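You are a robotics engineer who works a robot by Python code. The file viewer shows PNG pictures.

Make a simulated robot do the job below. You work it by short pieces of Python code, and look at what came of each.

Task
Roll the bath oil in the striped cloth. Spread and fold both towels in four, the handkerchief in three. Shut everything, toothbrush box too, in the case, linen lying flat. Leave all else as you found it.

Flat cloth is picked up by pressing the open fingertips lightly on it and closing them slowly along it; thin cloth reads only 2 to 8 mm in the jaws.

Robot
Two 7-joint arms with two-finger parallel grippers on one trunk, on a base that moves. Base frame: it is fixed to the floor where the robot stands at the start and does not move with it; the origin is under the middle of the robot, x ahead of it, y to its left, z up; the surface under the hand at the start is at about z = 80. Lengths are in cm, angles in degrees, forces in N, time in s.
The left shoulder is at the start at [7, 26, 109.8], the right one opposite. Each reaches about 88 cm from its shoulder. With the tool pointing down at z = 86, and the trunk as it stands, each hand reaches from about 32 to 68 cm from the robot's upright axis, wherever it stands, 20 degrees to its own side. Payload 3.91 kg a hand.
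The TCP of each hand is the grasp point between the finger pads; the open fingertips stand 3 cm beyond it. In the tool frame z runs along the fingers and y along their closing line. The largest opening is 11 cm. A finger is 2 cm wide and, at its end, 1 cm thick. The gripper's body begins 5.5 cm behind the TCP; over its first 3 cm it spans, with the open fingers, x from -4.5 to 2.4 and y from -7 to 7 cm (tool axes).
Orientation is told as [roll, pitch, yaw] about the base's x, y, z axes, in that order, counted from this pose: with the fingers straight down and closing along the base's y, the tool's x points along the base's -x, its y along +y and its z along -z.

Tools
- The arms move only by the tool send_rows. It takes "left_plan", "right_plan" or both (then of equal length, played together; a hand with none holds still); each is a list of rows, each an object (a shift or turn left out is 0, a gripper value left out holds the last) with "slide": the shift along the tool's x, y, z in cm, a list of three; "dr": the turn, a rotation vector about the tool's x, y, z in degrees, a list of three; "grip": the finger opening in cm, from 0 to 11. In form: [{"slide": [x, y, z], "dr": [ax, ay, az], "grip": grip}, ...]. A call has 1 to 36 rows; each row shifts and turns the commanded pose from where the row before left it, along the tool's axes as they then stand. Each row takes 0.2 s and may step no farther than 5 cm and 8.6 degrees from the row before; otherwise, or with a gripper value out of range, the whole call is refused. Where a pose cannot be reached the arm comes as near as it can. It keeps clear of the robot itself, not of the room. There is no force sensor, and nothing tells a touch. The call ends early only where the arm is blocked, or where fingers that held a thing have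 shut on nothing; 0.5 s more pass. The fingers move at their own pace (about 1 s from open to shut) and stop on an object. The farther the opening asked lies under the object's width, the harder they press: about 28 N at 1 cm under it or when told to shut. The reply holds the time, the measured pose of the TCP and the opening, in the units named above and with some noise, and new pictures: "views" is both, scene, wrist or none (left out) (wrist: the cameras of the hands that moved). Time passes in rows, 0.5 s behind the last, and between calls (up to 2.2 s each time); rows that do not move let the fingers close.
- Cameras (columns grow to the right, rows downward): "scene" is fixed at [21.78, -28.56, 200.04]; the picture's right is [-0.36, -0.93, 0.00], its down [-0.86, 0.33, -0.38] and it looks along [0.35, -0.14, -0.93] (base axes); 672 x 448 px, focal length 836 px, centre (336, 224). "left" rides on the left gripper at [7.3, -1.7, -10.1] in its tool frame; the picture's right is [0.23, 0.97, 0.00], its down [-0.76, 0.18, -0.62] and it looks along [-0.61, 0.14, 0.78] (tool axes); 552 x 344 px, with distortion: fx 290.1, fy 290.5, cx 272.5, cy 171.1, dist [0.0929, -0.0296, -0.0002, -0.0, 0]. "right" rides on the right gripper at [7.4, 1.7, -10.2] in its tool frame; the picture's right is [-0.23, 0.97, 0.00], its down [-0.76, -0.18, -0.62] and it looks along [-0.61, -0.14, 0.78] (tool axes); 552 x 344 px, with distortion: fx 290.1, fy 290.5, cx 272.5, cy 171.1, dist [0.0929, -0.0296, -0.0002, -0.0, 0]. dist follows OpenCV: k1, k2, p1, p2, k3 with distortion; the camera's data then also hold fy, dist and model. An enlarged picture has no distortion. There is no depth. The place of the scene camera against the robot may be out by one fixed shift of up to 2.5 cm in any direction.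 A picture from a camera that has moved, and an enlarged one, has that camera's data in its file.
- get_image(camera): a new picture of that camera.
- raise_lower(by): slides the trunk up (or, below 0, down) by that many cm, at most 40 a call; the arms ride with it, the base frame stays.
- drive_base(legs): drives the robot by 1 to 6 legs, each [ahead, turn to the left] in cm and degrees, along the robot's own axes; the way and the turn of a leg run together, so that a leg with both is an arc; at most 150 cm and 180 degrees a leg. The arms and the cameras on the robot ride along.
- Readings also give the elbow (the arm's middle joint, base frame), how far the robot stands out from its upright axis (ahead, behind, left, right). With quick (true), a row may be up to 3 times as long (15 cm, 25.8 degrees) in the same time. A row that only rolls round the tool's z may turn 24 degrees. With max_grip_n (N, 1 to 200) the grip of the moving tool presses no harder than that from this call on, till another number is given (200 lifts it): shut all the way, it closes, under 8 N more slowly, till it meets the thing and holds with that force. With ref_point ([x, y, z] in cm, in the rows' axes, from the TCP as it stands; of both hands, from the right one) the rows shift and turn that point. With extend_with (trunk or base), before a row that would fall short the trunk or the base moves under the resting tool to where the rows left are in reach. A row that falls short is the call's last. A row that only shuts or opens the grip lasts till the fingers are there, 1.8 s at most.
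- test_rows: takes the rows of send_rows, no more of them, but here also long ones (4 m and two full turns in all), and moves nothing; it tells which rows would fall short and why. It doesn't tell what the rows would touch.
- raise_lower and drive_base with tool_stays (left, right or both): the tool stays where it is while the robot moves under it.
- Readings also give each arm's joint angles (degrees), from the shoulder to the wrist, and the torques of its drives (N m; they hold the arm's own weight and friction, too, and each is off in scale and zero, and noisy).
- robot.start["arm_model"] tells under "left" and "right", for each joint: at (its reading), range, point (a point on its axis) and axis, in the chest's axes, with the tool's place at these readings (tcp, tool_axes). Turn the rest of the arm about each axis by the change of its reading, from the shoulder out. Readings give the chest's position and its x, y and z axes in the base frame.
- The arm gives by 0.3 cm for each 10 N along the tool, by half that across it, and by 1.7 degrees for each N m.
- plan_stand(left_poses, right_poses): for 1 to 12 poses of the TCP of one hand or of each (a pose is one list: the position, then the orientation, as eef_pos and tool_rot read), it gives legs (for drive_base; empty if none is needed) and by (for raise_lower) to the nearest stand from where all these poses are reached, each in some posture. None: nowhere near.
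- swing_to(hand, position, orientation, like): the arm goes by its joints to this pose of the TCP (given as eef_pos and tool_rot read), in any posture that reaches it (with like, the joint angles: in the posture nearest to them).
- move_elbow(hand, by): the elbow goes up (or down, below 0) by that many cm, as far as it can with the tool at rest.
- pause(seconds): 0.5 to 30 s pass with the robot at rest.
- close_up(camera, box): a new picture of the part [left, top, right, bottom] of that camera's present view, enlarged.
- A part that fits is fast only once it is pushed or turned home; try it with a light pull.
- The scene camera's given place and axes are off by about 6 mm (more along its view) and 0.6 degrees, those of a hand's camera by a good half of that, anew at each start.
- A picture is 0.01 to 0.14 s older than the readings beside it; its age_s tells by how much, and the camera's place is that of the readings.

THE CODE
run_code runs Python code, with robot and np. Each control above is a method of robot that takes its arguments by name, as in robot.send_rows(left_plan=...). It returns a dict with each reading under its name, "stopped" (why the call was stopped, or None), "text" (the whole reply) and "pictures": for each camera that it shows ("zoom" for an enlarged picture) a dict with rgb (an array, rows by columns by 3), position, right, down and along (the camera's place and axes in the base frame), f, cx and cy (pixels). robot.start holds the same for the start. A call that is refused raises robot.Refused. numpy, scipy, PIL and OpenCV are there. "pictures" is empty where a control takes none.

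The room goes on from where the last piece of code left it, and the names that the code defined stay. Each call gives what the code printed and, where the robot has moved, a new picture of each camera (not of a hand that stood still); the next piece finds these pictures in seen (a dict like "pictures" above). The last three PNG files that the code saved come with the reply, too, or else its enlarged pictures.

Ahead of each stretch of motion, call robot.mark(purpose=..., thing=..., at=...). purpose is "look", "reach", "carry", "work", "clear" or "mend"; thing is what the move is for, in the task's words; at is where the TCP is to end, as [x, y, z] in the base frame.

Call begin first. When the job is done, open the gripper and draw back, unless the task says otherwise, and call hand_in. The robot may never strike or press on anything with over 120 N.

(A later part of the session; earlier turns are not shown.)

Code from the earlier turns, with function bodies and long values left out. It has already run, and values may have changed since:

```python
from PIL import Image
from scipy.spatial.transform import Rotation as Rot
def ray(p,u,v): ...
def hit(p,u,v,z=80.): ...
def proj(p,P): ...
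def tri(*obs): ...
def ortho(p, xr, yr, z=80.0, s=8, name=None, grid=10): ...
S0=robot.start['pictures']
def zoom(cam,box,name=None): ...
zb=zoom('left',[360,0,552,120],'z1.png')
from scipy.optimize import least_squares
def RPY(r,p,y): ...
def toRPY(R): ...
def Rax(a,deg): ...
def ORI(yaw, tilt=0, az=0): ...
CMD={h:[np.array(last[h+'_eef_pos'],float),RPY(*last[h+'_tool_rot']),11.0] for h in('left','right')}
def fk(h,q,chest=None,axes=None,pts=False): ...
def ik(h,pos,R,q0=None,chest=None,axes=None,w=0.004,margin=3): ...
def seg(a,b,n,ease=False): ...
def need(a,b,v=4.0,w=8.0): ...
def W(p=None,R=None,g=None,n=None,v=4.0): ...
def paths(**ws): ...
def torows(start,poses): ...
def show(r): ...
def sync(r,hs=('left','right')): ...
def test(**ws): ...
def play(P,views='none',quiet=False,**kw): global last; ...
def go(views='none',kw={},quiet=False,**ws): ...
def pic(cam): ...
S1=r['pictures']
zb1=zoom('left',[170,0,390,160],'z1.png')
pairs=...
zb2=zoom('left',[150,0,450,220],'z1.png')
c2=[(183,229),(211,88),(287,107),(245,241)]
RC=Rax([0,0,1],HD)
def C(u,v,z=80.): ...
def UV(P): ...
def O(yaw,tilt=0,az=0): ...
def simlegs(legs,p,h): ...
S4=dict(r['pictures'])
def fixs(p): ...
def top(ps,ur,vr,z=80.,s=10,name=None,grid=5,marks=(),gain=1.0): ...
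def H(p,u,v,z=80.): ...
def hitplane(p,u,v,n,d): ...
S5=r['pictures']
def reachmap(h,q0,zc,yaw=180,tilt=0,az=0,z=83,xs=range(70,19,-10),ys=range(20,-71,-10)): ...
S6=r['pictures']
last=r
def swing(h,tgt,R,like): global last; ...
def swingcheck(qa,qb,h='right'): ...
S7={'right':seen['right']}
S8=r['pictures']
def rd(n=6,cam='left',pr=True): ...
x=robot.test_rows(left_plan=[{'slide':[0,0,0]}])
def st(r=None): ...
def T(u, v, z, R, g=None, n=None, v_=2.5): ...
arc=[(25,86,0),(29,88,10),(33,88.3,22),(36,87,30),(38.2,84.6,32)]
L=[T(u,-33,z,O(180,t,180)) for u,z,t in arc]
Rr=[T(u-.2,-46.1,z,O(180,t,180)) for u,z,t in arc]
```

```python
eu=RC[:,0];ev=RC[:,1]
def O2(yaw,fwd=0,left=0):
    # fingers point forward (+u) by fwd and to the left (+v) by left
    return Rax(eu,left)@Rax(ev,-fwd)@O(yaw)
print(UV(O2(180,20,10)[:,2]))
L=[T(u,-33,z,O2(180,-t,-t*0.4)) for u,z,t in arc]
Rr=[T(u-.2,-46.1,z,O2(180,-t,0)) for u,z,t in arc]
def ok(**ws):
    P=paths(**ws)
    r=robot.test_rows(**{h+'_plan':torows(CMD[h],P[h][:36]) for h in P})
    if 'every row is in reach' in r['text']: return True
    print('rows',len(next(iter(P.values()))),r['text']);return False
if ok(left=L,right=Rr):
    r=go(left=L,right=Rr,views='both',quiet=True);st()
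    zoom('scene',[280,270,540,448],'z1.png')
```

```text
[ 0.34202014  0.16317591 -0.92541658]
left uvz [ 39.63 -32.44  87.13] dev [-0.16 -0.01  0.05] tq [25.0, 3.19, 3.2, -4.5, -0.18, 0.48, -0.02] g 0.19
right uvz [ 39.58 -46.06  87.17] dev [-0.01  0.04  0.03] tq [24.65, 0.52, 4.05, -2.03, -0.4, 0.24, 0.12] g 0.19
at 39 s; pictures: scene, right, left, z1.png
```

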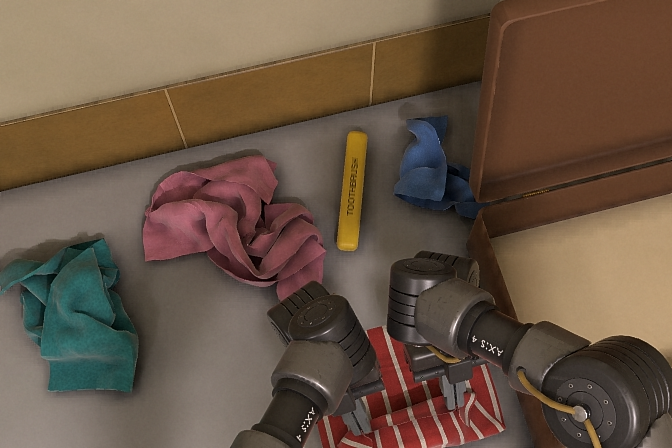

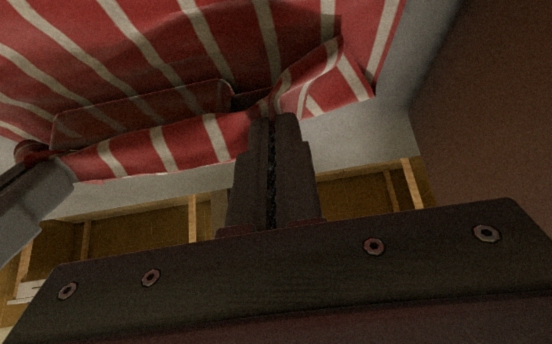

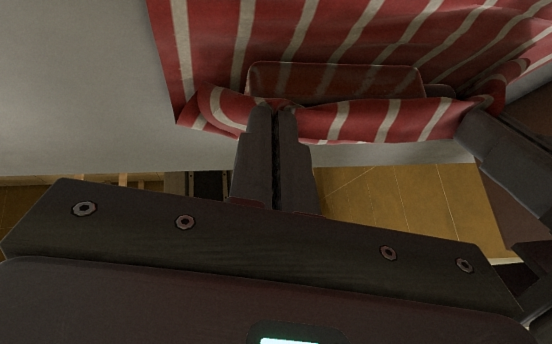

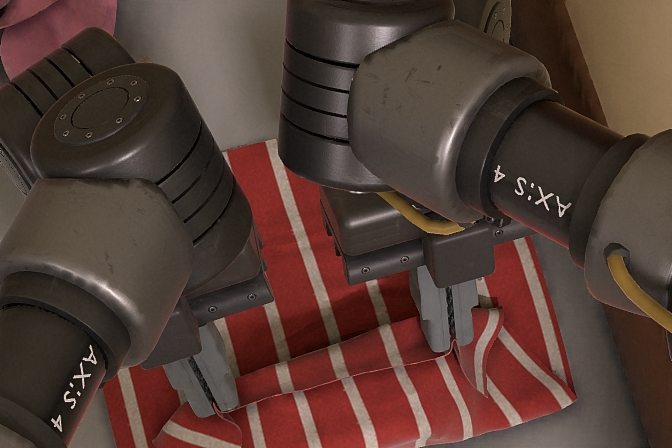

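```python
S9=r['pictures']
zl=zoom('left',[150,20,520,200],'z2.png');zr=zoom('right',[20,20,400,200],'z3.png')
print('L bottom front',H(S9['left'],260,62,80.2),H(S9['left'],410,67,80.2),'R',H(S9['right'],60,115,80.2),H(S9['right'],220,79,80.2))
print('fold ends',H(S9['left'],175,124,80.3),H(S9['right'],374,96,80.3))
print('scene fold',H(S9['scene'],503,430,80.3),'far',H(S9['scene'],381,326,80.1))
```

```text
L bottom front [ 37.21 -32.96  80.2 ] [ 37.25 -42.69  80.2 ] R [ 36.94 -32.38  80.2 ] [ 37.04 -43.22  80.2 ]
fold ends [ 29.69 -27.44  80.3 ] [ 31.45 -53.07  80.3 ]
scene fold [ 35.71 -53.29  80.3 ] far [ 54.62 -40.88  80.1 ]
at 39 s; pictures: z2.png, z3.png
```

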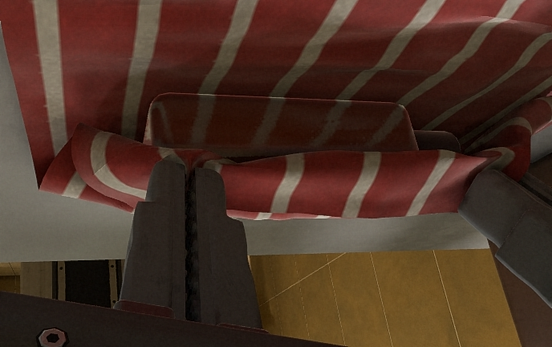

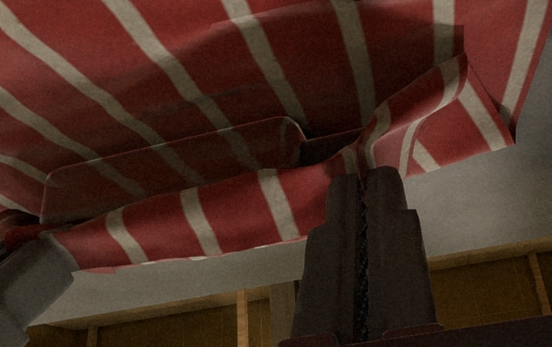

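```python
RL=O2(180,-32,-13);RR=O2(180,-32,0)
L=[T(39.4,-33,83.2,RL),T(39.4,-33,81.5,RL)]
Rr=[T(39.2,-46.1,83.2,RR),T(39.2,-46.1,81.4,RR)]
L2=[T(39.4,-32.0,81.6,RL,2.2,2),T(40.5,-31.2,82,RL,3.4,2),T(43,-28,87,O2(180,-20,-10),4,v_=3)]
R2=[T(39.2,-46.8,81.4,RR,2.2,2),T(40.3,-47.2,81.8,RR,3.4,2),T(43,-47,87,O2(180,-20,0),4,v_=3)]
if ok(left=L+L2,right=Rr+R2):
    go(left=L,right=Rr,quiet=True);st()
    robot.mark(purpose='clear',thing='striped cloth',at=list(C(44,-28,90)))
    r=go(left=L2,right=R2,views='both',quiet=True);st()
    zoom('scene',[280,270,540,448],'z1.png')
```

```text
left uvz [ 41.04 -32.33  85.36] dev [0.05 0.1  1.38] tq [10.21, 0.31, -2.11, 0.0, -0.34, -3.07, -0.01] g 0.19
right uvz [ 40.66 -45.89  84.11] dev [-0.13  0.21  0.17] tq [25.42, 1.71, 2.12, -2.14, -0.83, -0.26, 0.13] g 0.19
left uvz [ 43.98 -27.49  89.84] dev [-0.05  0.02  0.06] tq [25.06, 2.85, 3.32, -5.15, 0.11, 0.51, -0.01] g 4.09
right uvz [ 44.09 -46.97  89.81] dev [ 0.06  0.03 -0.01] tq [25.34, -0.09, 4.29, -2.73, -0.37, 0.31, -0.02] g 4.06
at 42 s; pictures: scene, right, left, z1.png
```

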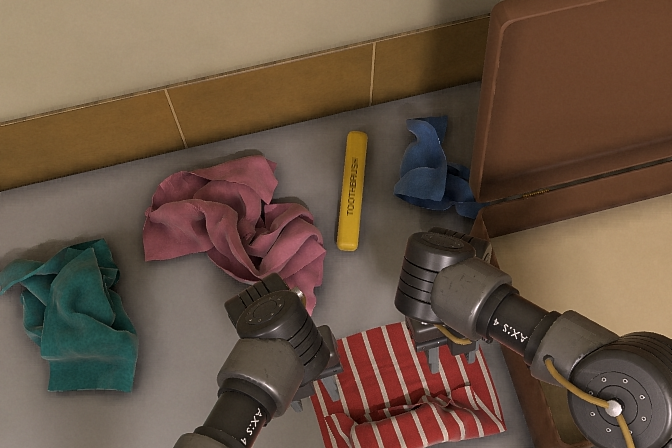

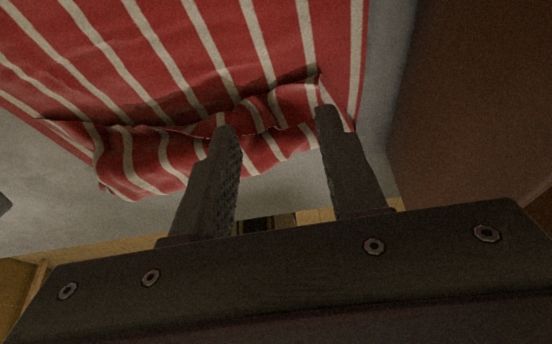

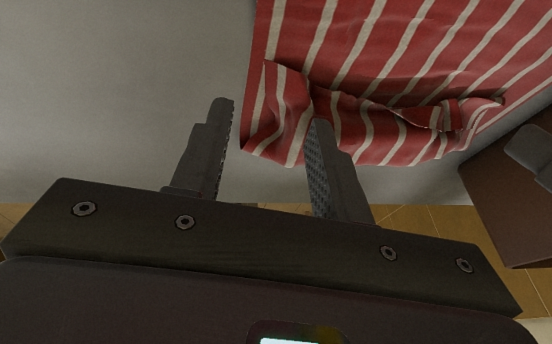

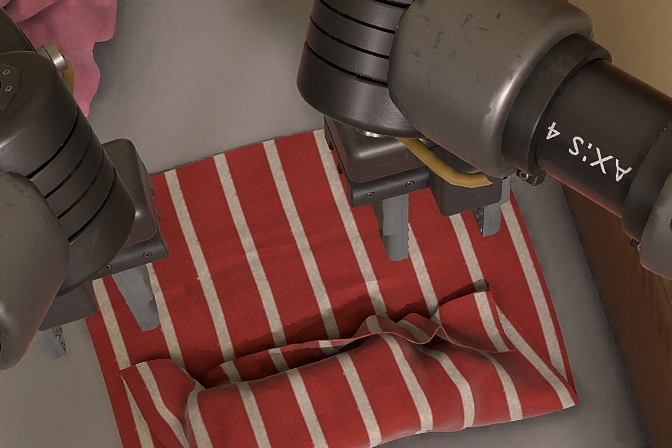

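```python
S10=r['pictures'];r10=r
z10=zoom('scene',[280,270,540,448])
CAL={k:np.zeros(6) for k in('scene','left','right')}
def which(p):
    return p.get('cam') or ('scene' if p['position'][2]>190 else None)
def cal(p,cam,c=None):
    c=CAL[cam] if c is None else c
    if p.get('done'):return p
    M=np.array([p['right'],p['down'],p['along']],float).T
    q=dict(p);q['position']=np.array(p['position'],float)+M@c[:3]
    M=M@Rot.from_rotvec(np.radians(c[3:])).as_matrix()
    q['right'],q['down'],q['along']=M.T;q['done']=True
    return q
# name, first guess, known z, observations (picture, camera, u, v, after_drive)
FEAT={
 'FL':(C(52.5,-27.5,80.1),80.15,[(S0['scene'],'scene',296,345.5,0),(S0['right'],'right',429,77,0),(S1['right'],'right',152,36,0)]),
 'FR':(C(52.5,-53.5,80.1),80.15,[(S4['scene'],'scene',467,302,0),(S0['right'],'right',193,102,0)]),
 'NL':(C(20.3,-26.4,80.1),80.1,[(S1['right'],'right',233,226,0),(S4['left'],'left',349,77,1),(S7['right'],'right',203,68,1),(S8['left'],'left',168,124,1)]),
 'NR':(C(19.6,-52.5,80.1),80.1,[(S5['right'],'right',177,104,1),(S6['left'],'left',509,168,1),(S7['right'],'right',418,68,1),(S8['right'],'right',379,135,1)]),
 'T1':(C(53,-3,81),None,[(S0['scene'],'scene',132,392,0),(S0['left'],'left',185,141,0),(S4['left'],'left',26,199,1)]),
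 'T2':(C(56,8,81),None,[(S0['scene'],'scene',48,390,0),(S0['left'],'left',267,181,0)]),
}
for (k,(a,b)),c in zip(pairs.items(),c2):
    FEAT['lab'+k]=(np.array([34,16,82.7]),None,[(zb,'left',*a,0),(zb1,'left',*b,0),(zb2,'left',*c,0)])
KNOWN=[]
def toolpt(r,h,xyz): return np.array(r[h+'_eef_pos'])+RPY(*r[h+'_tool_rot'])@np.array(xyz,float)
for h,s,uv in[('right',1,(399,259)),('right',-1,(488,234)),('left',-1,(150,329)),('left',1,(57,355))]:
    g=r10[h+'_grip_width'];P=toolpt(r10,h,[-0.7,-s*(g/2+0.5),3]);print(h,UV(P).round(1),np.round(proj(z10,P),0),uv)
    KNOWN.append((P,z10,'scene',*uv,4.0))
def ba():
    names=list(FEAT)
    def f(x):
        cs={'scene':x[:6],'left':x[6:12],'right':x[12:18]};od=x[18:21];res=[]
        res+=list(x[:3]/1.5)+list(x[3:6]/0.45)
        for o in(6,12):res+=list(x[o:o+3]/0.25)+list(x[o+3:o+6]/0.25)
        res+=list(od/np.array([.2,.2,.2]))
        for i,n in enumerate(names):
            P=x[21+3*i:24+3*i];_,z,obs=FEAT[n]
            if z:res.append((P[2]-z)/0.12)
            for p,cam,u,v,ad in obs:
                Q=P if ad or cam=='scene' else Rax([0,0,1],od[2])@P+np.array([od[0],od[1],0])
                a,b=proj(cal(p,cam,cs[cam]),Q);sg=(0.7*p['f']/836 if cam=='scene' else 1.8*p['f']/290)
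                res+=[(a-u)/sg,(b-v)/sg]
        for P,p,cam,u,v,sg in KNOWN:
            a,b=proj(cal(p,cam,cs[cam]),P);res+=[(a-u)/sg,(b-v)/sg]
        return np.array(res,float)
    x0=np.r_[np.zeros(21),np.concatenate([FEAT[n][0] for n in names])]
    s=least_squares(f,x0,loss='soft_l1',f_scale=1.5);x=s.x
    for k,o in(('scene',0),('left',6),('right',12)):CAL[k]=x[o:o+6];print(k,CAL[k].round(2))
    print('odo',x[18:21].round(2),'rms',np.sqrt(np.mean(f(x)**2)).round(2),'max',np.abs(f(x)).max().round(1))
    for i,n in enumerate(names):print(n,UV(x[21+3*i:24+3*i]).round(2))
ba()
```

```text
right [ 42.4 -44.4  87.2] [396. 303.] (399, 259)
right [ 42.4 -49.5  87.2] [486. 279.] (488, 234)
left [ 42.3 -30.4  87.7] [144. 372.] (150, 329)
left [ 42.3 -25.4  86.9] [ 52. 399.] (57, 355)
scene [-0.2   1.56 -0.04 -0.38  0.04  0.26]
left [ 0.13 -0.   -0.6   0.02  0.12  0.13]
right [-0.28 -0.27  0.04  0.15  0.04 -0.1 ]
odo [-0.06  0.04 -0.08] rms 0.45 max 2.4
FL [ 52.68 -27.29  80.16]
FR [ 52.43 -53.34  80.14]
NL [ 20.54 -26.5   80.1 ]
NR [ 19.99 -52.37  80.12]
T1 [52.32 -3.03 79.88]
T2 [55.97  8.73 78.92]
labTL(B side top) [33.36 22.16 83.36]
labTR [33.33 16.27 83.33]
labBR [30.64 16.3  83.32]
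labBL [30.7  22.26 83.22]
at 42 s; pictures: 077_zoom.png
```

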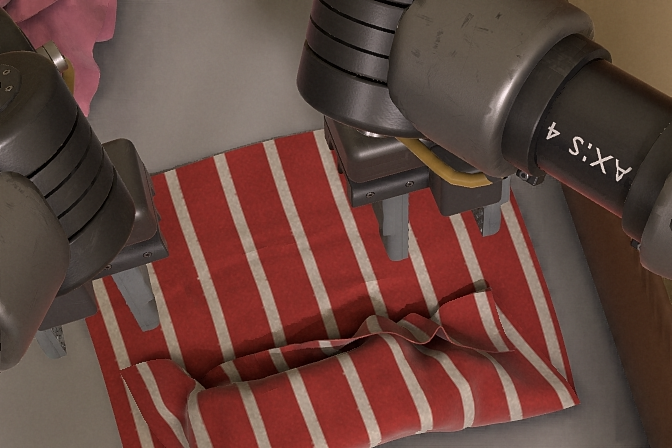

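```python
def fixs(p): return cal(p,'scene') if (p['position'][2]>190 and not p.get('done')) else p
def PC(r): return {k:cal(v,k) for k,v in r['pictures'].items() if k in CAL}
def zoom(cam,box,name=None):
    r=robot.close_up(camera=cam,box=box);p=cal(r['pictures']['zoom'],cam)
    if name:Image.fromarray(p['rgb']).save(name)
    return p
def pic(cam): return cal(robot.get_image(camera=cam)['pictures'][cam],cam)
P10=PC(r10)
top(z10,(26,56),(-58,-22),83.5,24,'o1.png',grid=2,gain=1.3)
top(P10['left'],(26,56),(-58,-22),83.5,24,'o2.png',grid=2,gain=1.5)
top(P10['right'],(26,56),(-58,-22),83.5,24,'o3.png',grid=2,gain=1.7)
P9={k:cal(S9[k],k) for k in('left','right')}
print([H(P9['left'],*uv,80.5) for uv in[(260,62),(410,67)]],[H(P9['right'],*uv,80.5) for uv in[(60,115),(220,79)]])
```

```text
[array([ 37.95, -32.98,  80.5 ]), array([ 37.96, -42.64,  80.5 ])] [array([ 37.81, -32.98,  80.5 ]), array([ 37.94, -43.25,  80.5 ])]
at 42 s; pictures: o1.png, o2.png, o3.png
```

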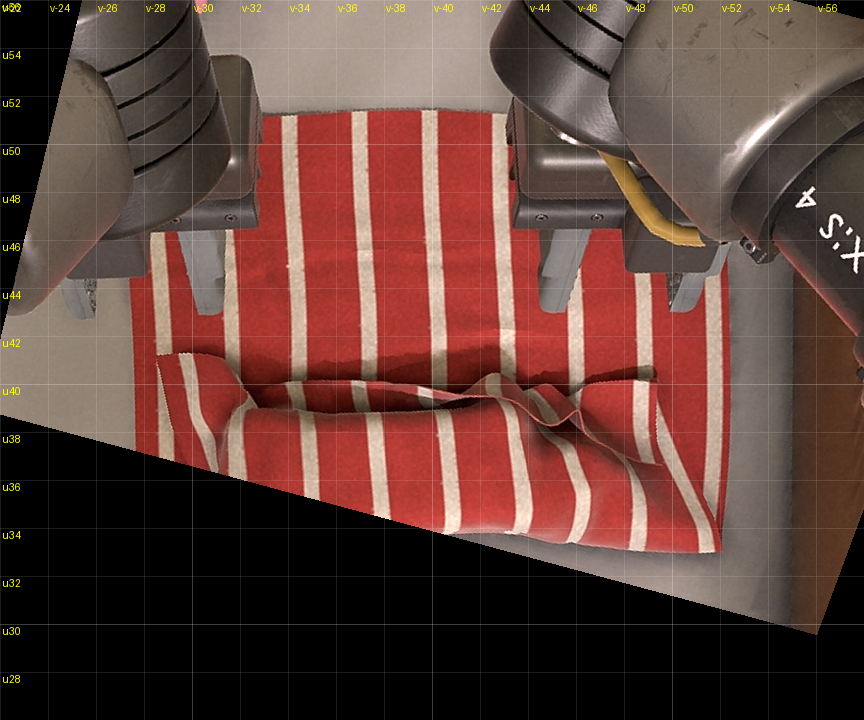

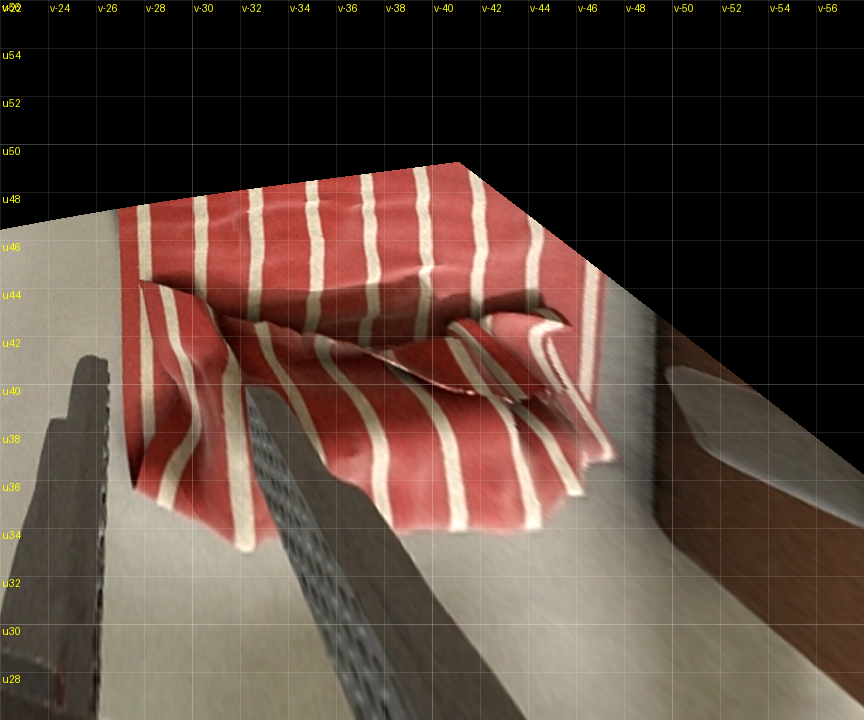

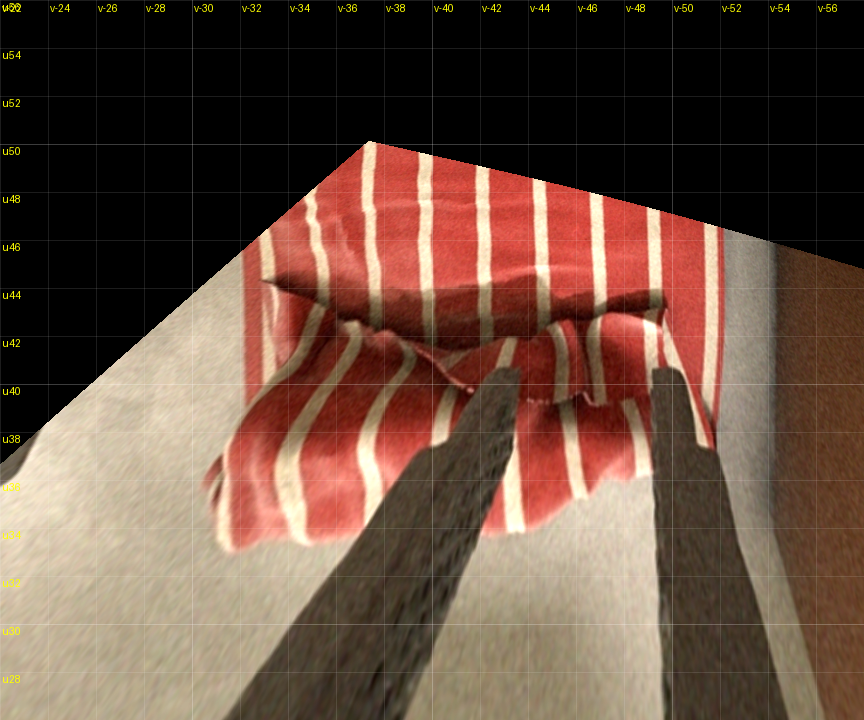

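```python
robot.mark(purpose='work',thing='bath oil',at=list(C(37.8,-38,86.5)))
L=[W(C(44,-19,92),O2(200,-10,-10)),W()]
Rr=[T(38.5,-39,86,O(180),5,v_=3.5),T(37.7,-38.2,83.35,O(180),5,v_=1.5)]
if ok(left=L,right=Rr):
    r=go(left=L,right=Rr,views='wrist',quiet=True);st()
```

```text
left uvz [ 43.93 -18.95  92.12] dev [-0.07  0.05  0.12] tq [24.44, 1.09, 5.52, -4.06, 0.18, 0.29, -0.02] g 4.09
right uvz [ 37.73 -38.08  86.5 ] dev [0.03 0.12 0.15] tq [20.99, 0.54, 6.25, 0.15, 0.18, -0.02, -0.02] g 4.96
at 44 s; pictures: scene, right, left
```

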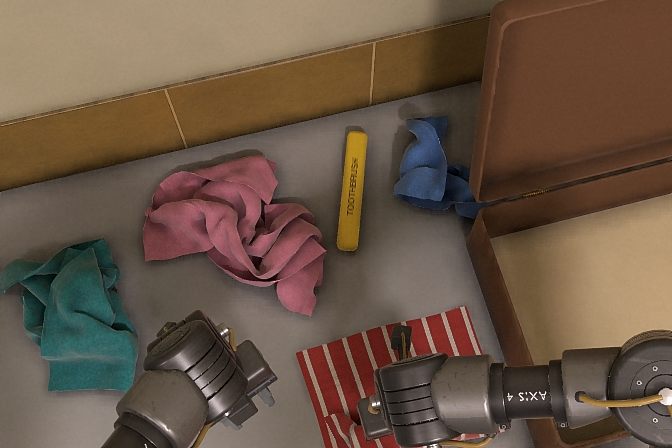

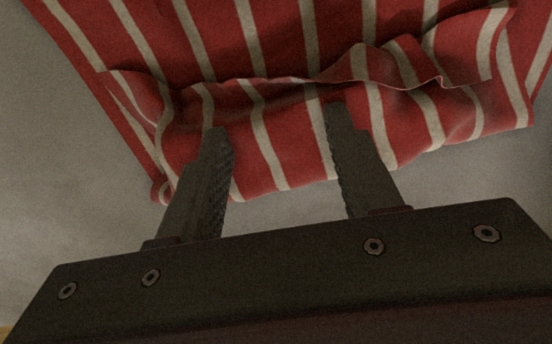

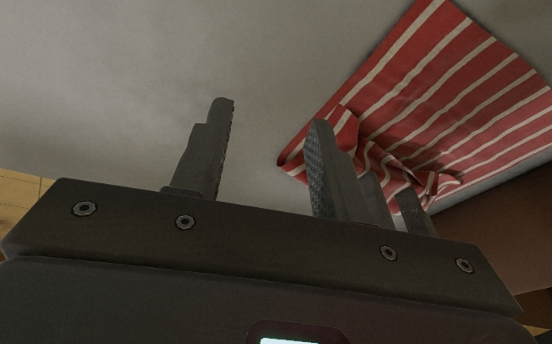

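```python
def rollarc(u0,ztop,a,th,press=0.22,r=0.6,off=0.75):
    # u0: tool axis at the start; contact a behind the pivot edge's centre
    h=ztop-80.1-r;out=[]
    for t in th:
        s=np.radians(t)
        out.append((u0+a+r*s-a*np.cos(s)+h*np.sin(s),80.1+r+a*np.sin(s)+h*np.cos(s)-press))
    return out
A=rollarc(37.7,83.5,0.85,[12,24,36,48,60,72]);print(np.round(A,2))
Rr=[T(u,-38.2,z,O(180),5) for u,z in A]+[T(42.7,-38.2,82.6,O(180)),T(43.2,-38.2,86.2,O(180),v_=2)]
if ok(right=Rr):
    r=go(right=Rr,views='both',quiet=True);st()
    zoom('scene',[280,270,540,448],'z1.png')
```

```text
[[38.43 83.4 ]
 [39.16 83.38]
 [39.89 83.24]
 [40.56 82.99]
 [41.18 82.62]
 [41.7  82.15]]
left uvz [ 43.96 -18.95  92.11] dev [-0.04  0.05  0.11] tq [24.39, 1.43, 5.7, -3.74, 0.14, 0.22, 0.05] g 4.09
right uvz [ 43.18 -38.14  89.24] dev [-0.02  0.06  0.04] tq [24.25, 1.07, 7.04, -1.98, -0.06, 0.05, 0.01] g 4.96
at 46 s; pictures: scene, right, z1.png
```

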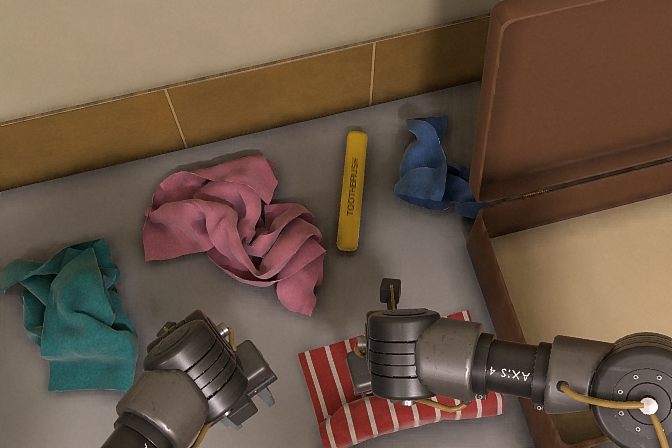

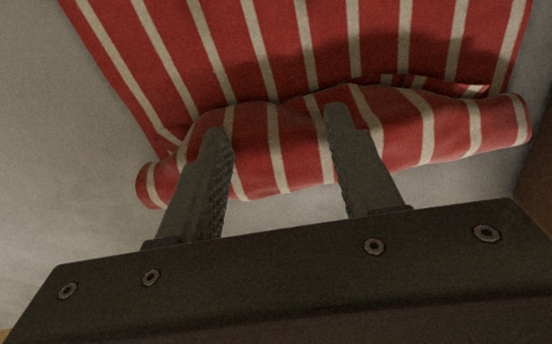

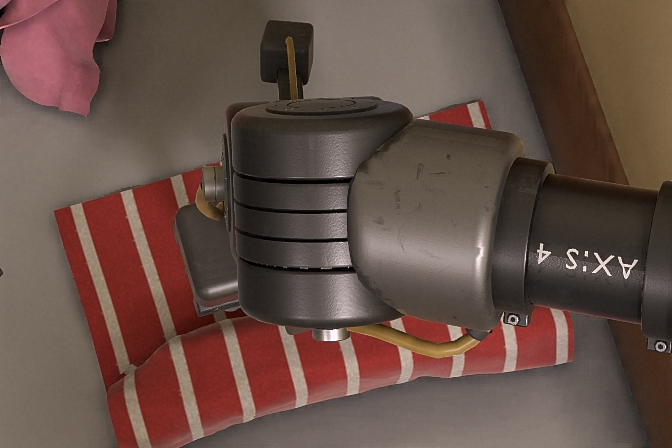

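```python
def look(z,ur,vr,s=22,cams=('scene','right','left'),box=[280,270,540,448],grid=2):
    out={};ims=[]
    for c in cams:
        p=zoom('scene',box) if c=='scene' else pic(c);out[c]=p
        ims.append(top(p,ur,vr,z,s,None,grid,gain=1.3 if c=='scene' else 1.6))
    for i,I in enumerate(ims):I.save(f'o{i+1}.png')
    return out
Q=look(85,(30,56),(-58,-22))
```

```text
at 46 s; pictures: o1.png, o2.png, o3.png
```

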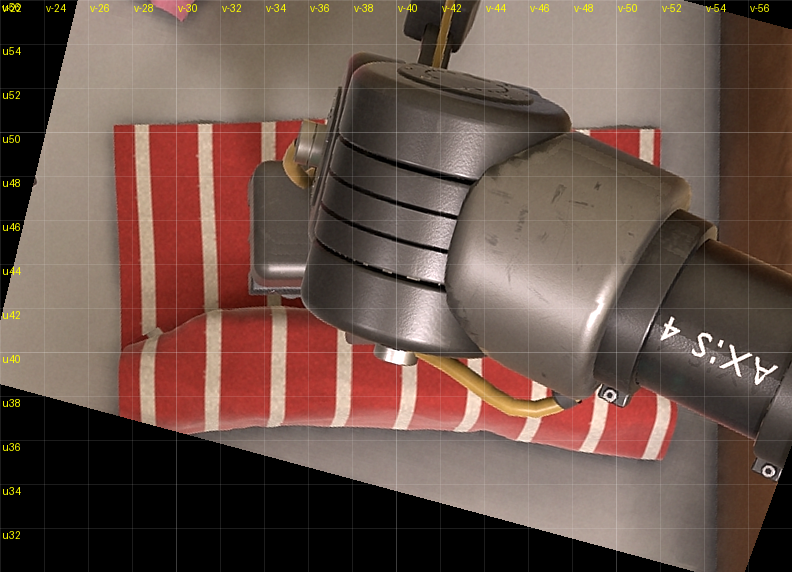

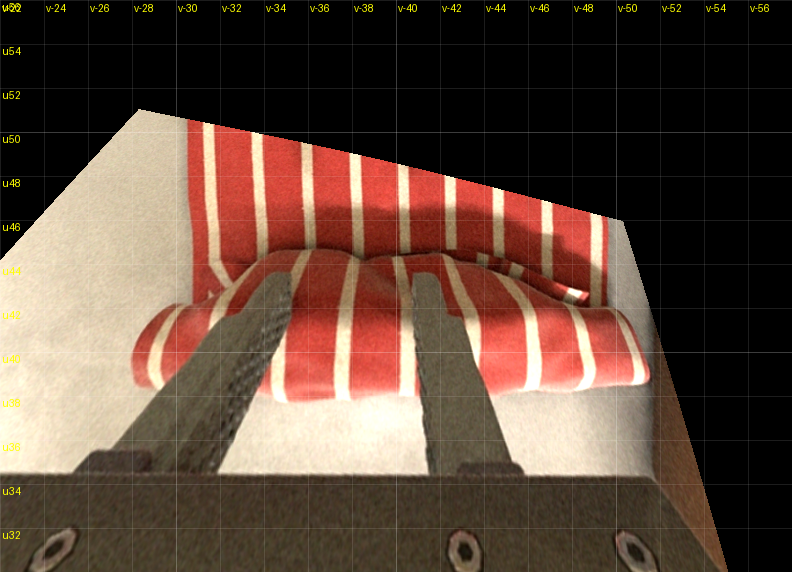

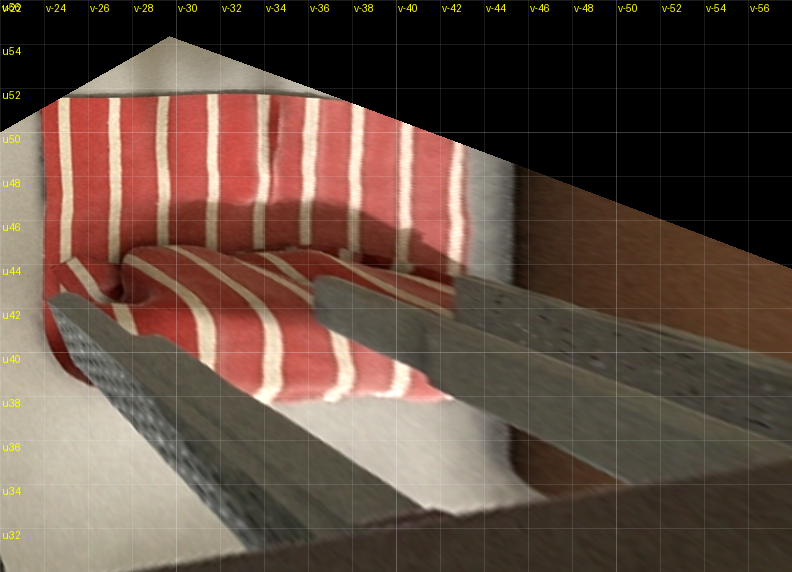

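```python
A=rollarc(40.6,85.0,1.1,[0,12,24,36,48,60,72]);print(np.round(A,2))
Rr=[T(40.8,-38.2,85.9,O(180))]+[T(u,-38.2,z,O(180),5) for u,z in A]+[T(47.2,-38.2,83.4,O(180)),T(47.2,-38.2,85.2,O(180),v_=2)]
if ok(right=Rr):
    r=go(right=Rr,quiet=True);st()
    Q=look(83.7,(34,58),(-58,-22))
```

```text
[[40.6  84.78]
 [41.64 84.91]
 [42.7  84.86]
 [43.71 84.61]
 [44.66 84.17]
 [45.5  83.58]
 [46.2  82.85]]
left uvz [ 43.92 -18.94  92.13] dev [-0.08  0.06  0.13] tq [24.41, 1.36, 5.84, -3.7, 0.15, 0.22, 0.05] g 4.09
right uvz [ 47.15 -38.07  88.27] dev [-0.05  0.13  0.07] tq [25.19, 0.61, 6.34, -2.15, -0.02, 0.02, 0.09] g 4.96
at 48 s; pictures: scene, right, o1.png, o2.png, o3.png
```

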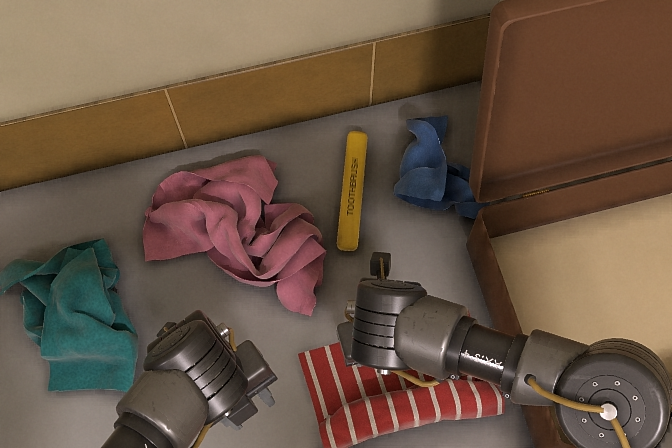

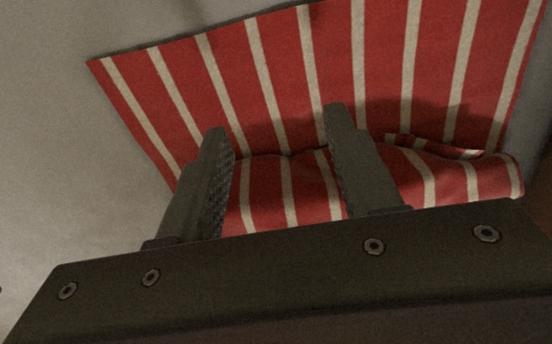

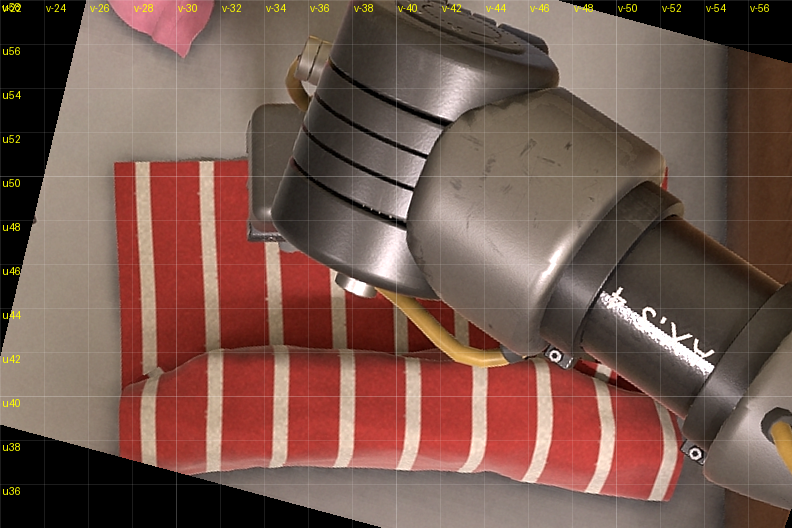

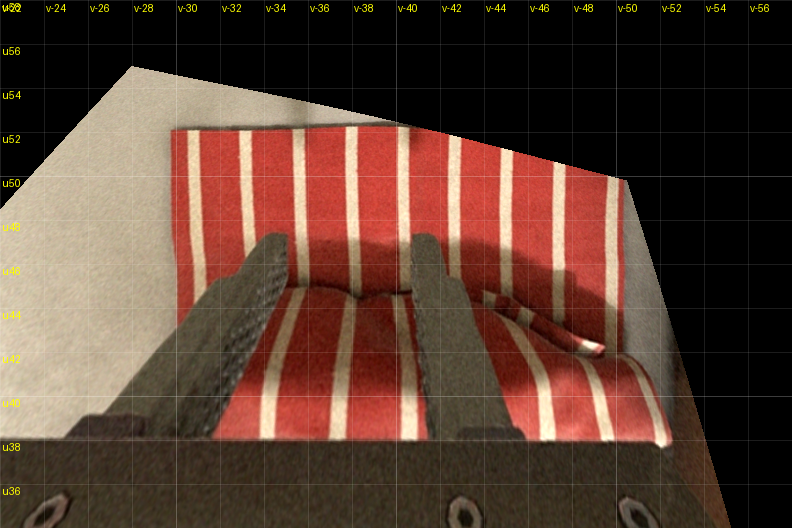

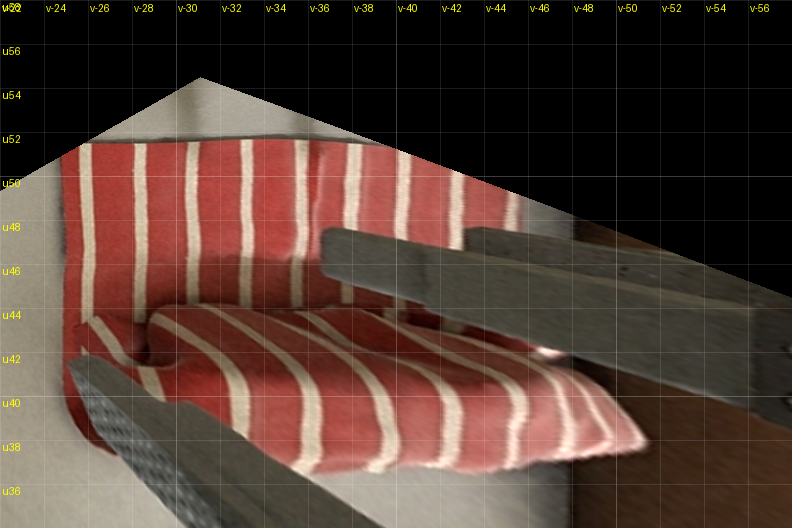

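```python
robot.mark(purpose='mend',thing='bath oil',at=list(C(40.6,-38.2,87.4)))
Rr=[T(41.2,-38.2,85.9,O(180),v_=3),T(40.5,-38.2,84.35,O(180),v_=1.5)]
r=go(right=Rr,quiet=True,views='wrist');st()
```

```text
left uvz [ 43.92 -18.95  92.13] dev [-0.08  0.05  0.13] tq [24.39, 1.34, 5.62, -3.47, 0.15, 0.22, 0.0] g 4.09
right uvz [ 40.51 -38.09  87.62] dev [0.01 0.11 0.27] tq [20.87, 0.47, 6.12, -0.14, 0.13, 0.25, 0.05] g 4.96
at 50 s; pictures: scene, right
```

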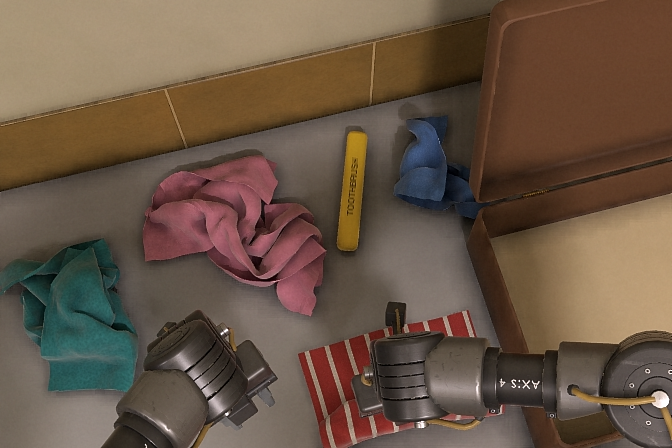

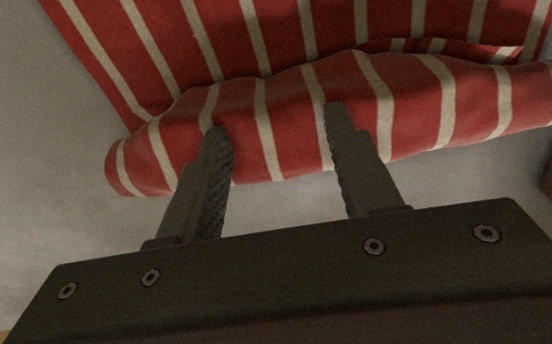

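```python
robot.mark(purpose='work',thing='bath oil',at=list(C(47,-38.2,86)))
A=rollarc(40.5,84.57,0.9,[12,24,36,48,60,72],press=0.27);print(np.round(A,2))
Rr=[T(u,-38.2,z,O(180),5) for u,z in A]+[T(46.7,-38.2,82.9,O(180)),T(46.6,-38.2,84.8,O(180),v_=2)]
r=go(right=Rr,quiet=True);st()
Q=look(83.6,(34,58),(-58,-22))
```

```text
[[41.45 84.4 ]
 [42.4  84.33]
 [43.32 84.09]
 [44.18 83.69]
 [44.93 83.14]
 [45.56 82.48]]
left uvz [ 43.91 -18.95  92.14] dev [-0.09  0.05  0.14] tq [24.38, 1.61, 5.67, -3.57, 0.12, 0.18, 0.03] g 4.09
right uvz [ 46.5  -38.09  87.85] dev [-0.1   0.11  0.05] tq [24.73, 1.69, 6.06, -1.33, 0.15, -0.14, 0.1] g 4.96
at 52 s; pictures: scene, right, o1.png, o2.png, o3.png
```

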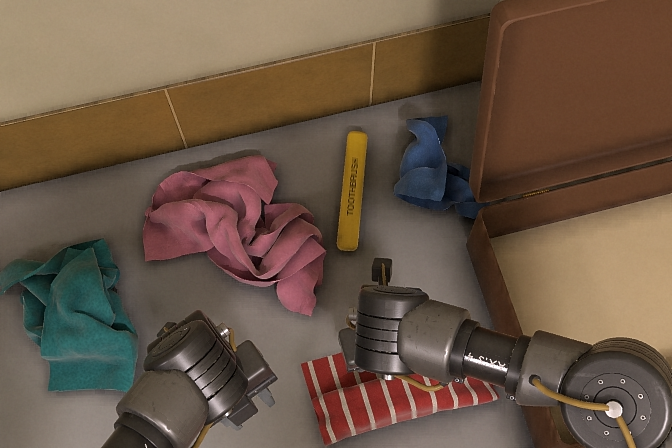

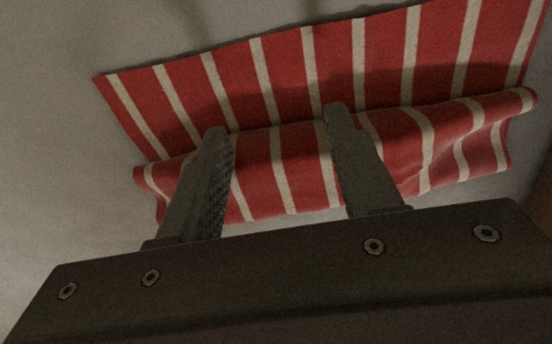

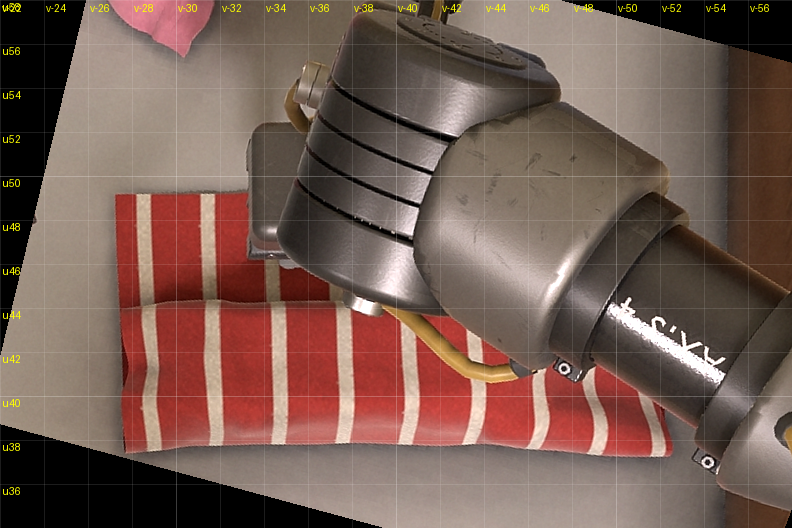

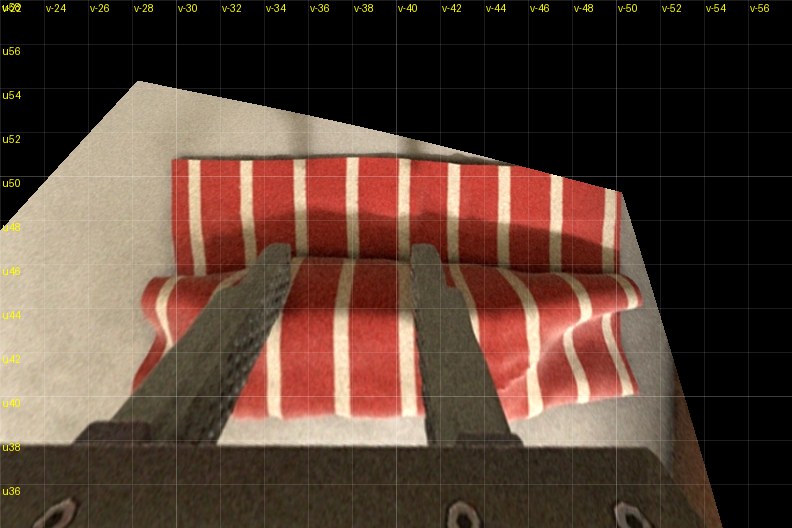

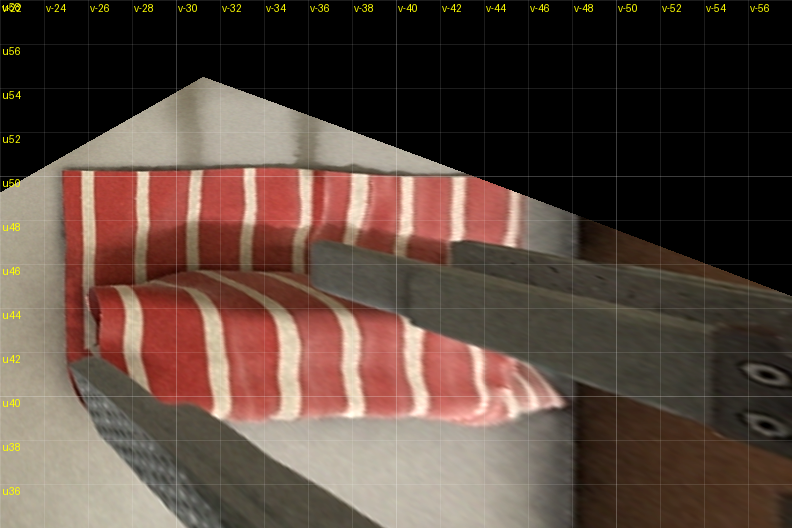

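```python
A=rollarc(43.3,83.52,0.85,[0,12,24,36,48,60,72],press=0.27);print(np.round(A,2))
Rr=[T(43.6,-38.2,84.5,O(180))]+[T(u,-38.2,z,O(180),5) for u,z in A]+[T(48.3,-38.2,82.6,O(180)),T(48.4,-38.2,85.8,O(180),v_=2)]
if ok(right=Rr):
    r=go(right=Rr,quiet=True);st()
    Q=look(84.7,(34,58),(-58,-22))
```

```text
[[43.3  83.25]
 [44.03 83.37]
 [44.77 83.35]
 [45.5  83.21]
 [46.18 82.95]
 [46.8  82.58]
 [47.32 82.11]]
left uvz [ 43.95 -18.95  92.11] dev [-0.05  0.05  0.11] tq [24.3, 1.37, 5.6, -3.73, 0.13, 0.26, 0.02] g 4.09
right uvz [ 48.39 -38.12  88.85] dev [-0.01  0.08  0.05] tq [25.45, 0.58, 5.92, -1.93, 0.02, 0.06, 0.06] g 4.96
at 55 s; pictures: scene, right, o1.png, o2.png, o3.png
```

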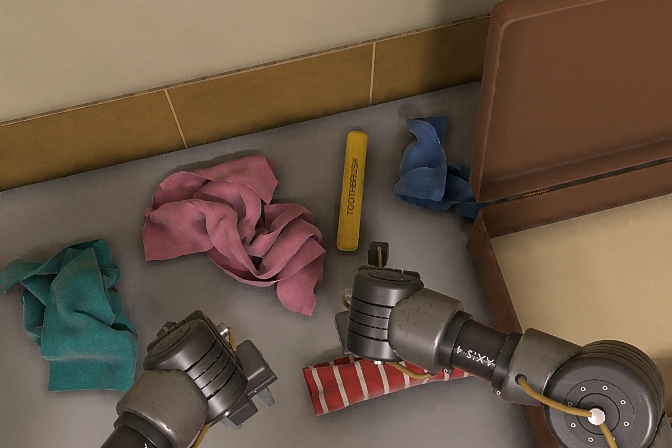

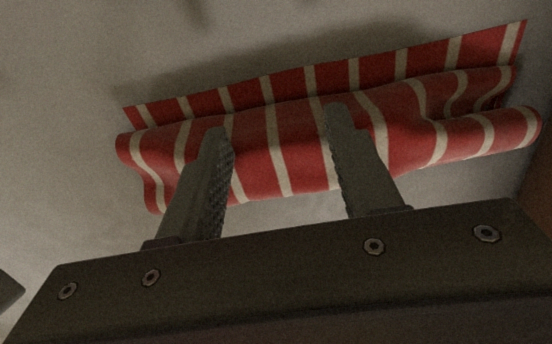

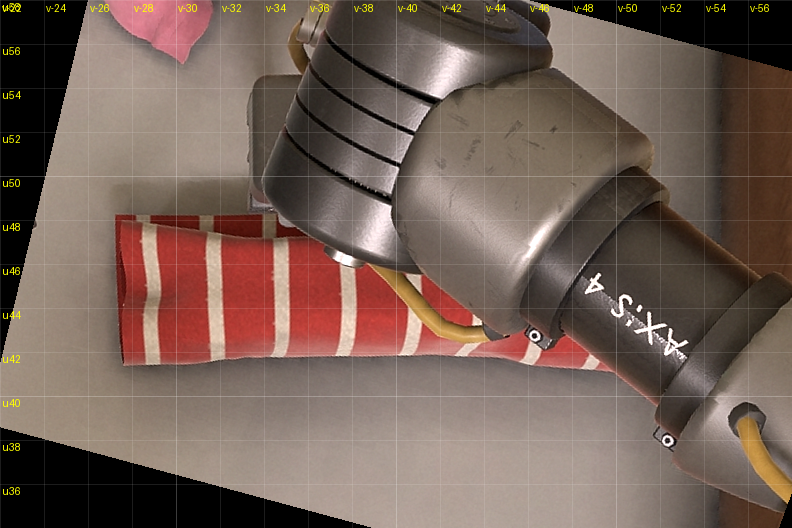

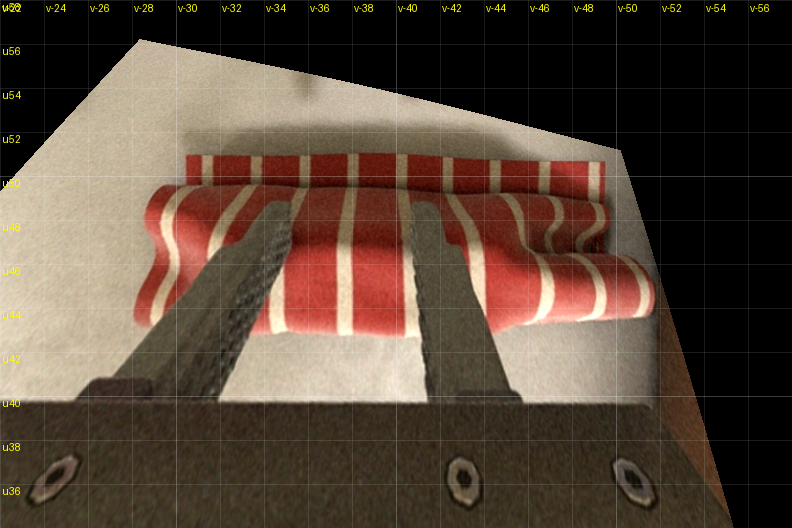

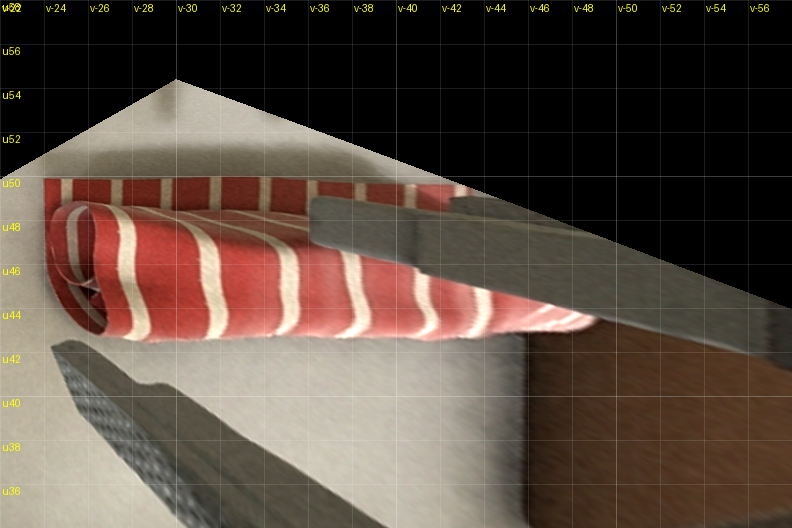

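```python
A=rollarc(45.8,84.6,0.9,[0,12,24,36,48,60],press=0.27);print(np.round(A,2))
Rr=[T(46.2,-38.2,85.5,O(180))]+[T(u,-38.2,z,O(180),5) for u,z in A]+[T(51.2,-38.2,83.1,O(180)),T(51.4,-38.2,85.5,O(180),v_=2)]
if ok(right=Rr):
    r=go(right=Rr,quiet=True);st()
    Q=look(83.7,(36,60),(-58,-22))
```

```text
[[45.8  84.33]
 [46.76 84.43]
 [47.72 84.36]
 [48.64 84.11]
 [49.5  83.71]
 [50.26 83.16]]
left uvz [ 43.96 -18.94  92.11] dev [-0.04  0.06  0.11] tq [24.56, 1.39, 5.74, -3.75, 0.11, 0.24, 0.04] g 4.09
right uvz [ 51.41 -38.11  88.51] dev [0.01 0.09 0.01] tq [25.88, 0.51, 4.44, -2.61, 0.13, 0.13, 0.02] g 4.96
at 57 s; pictures: scene, right, o1.png, o2.png, o3.png
```

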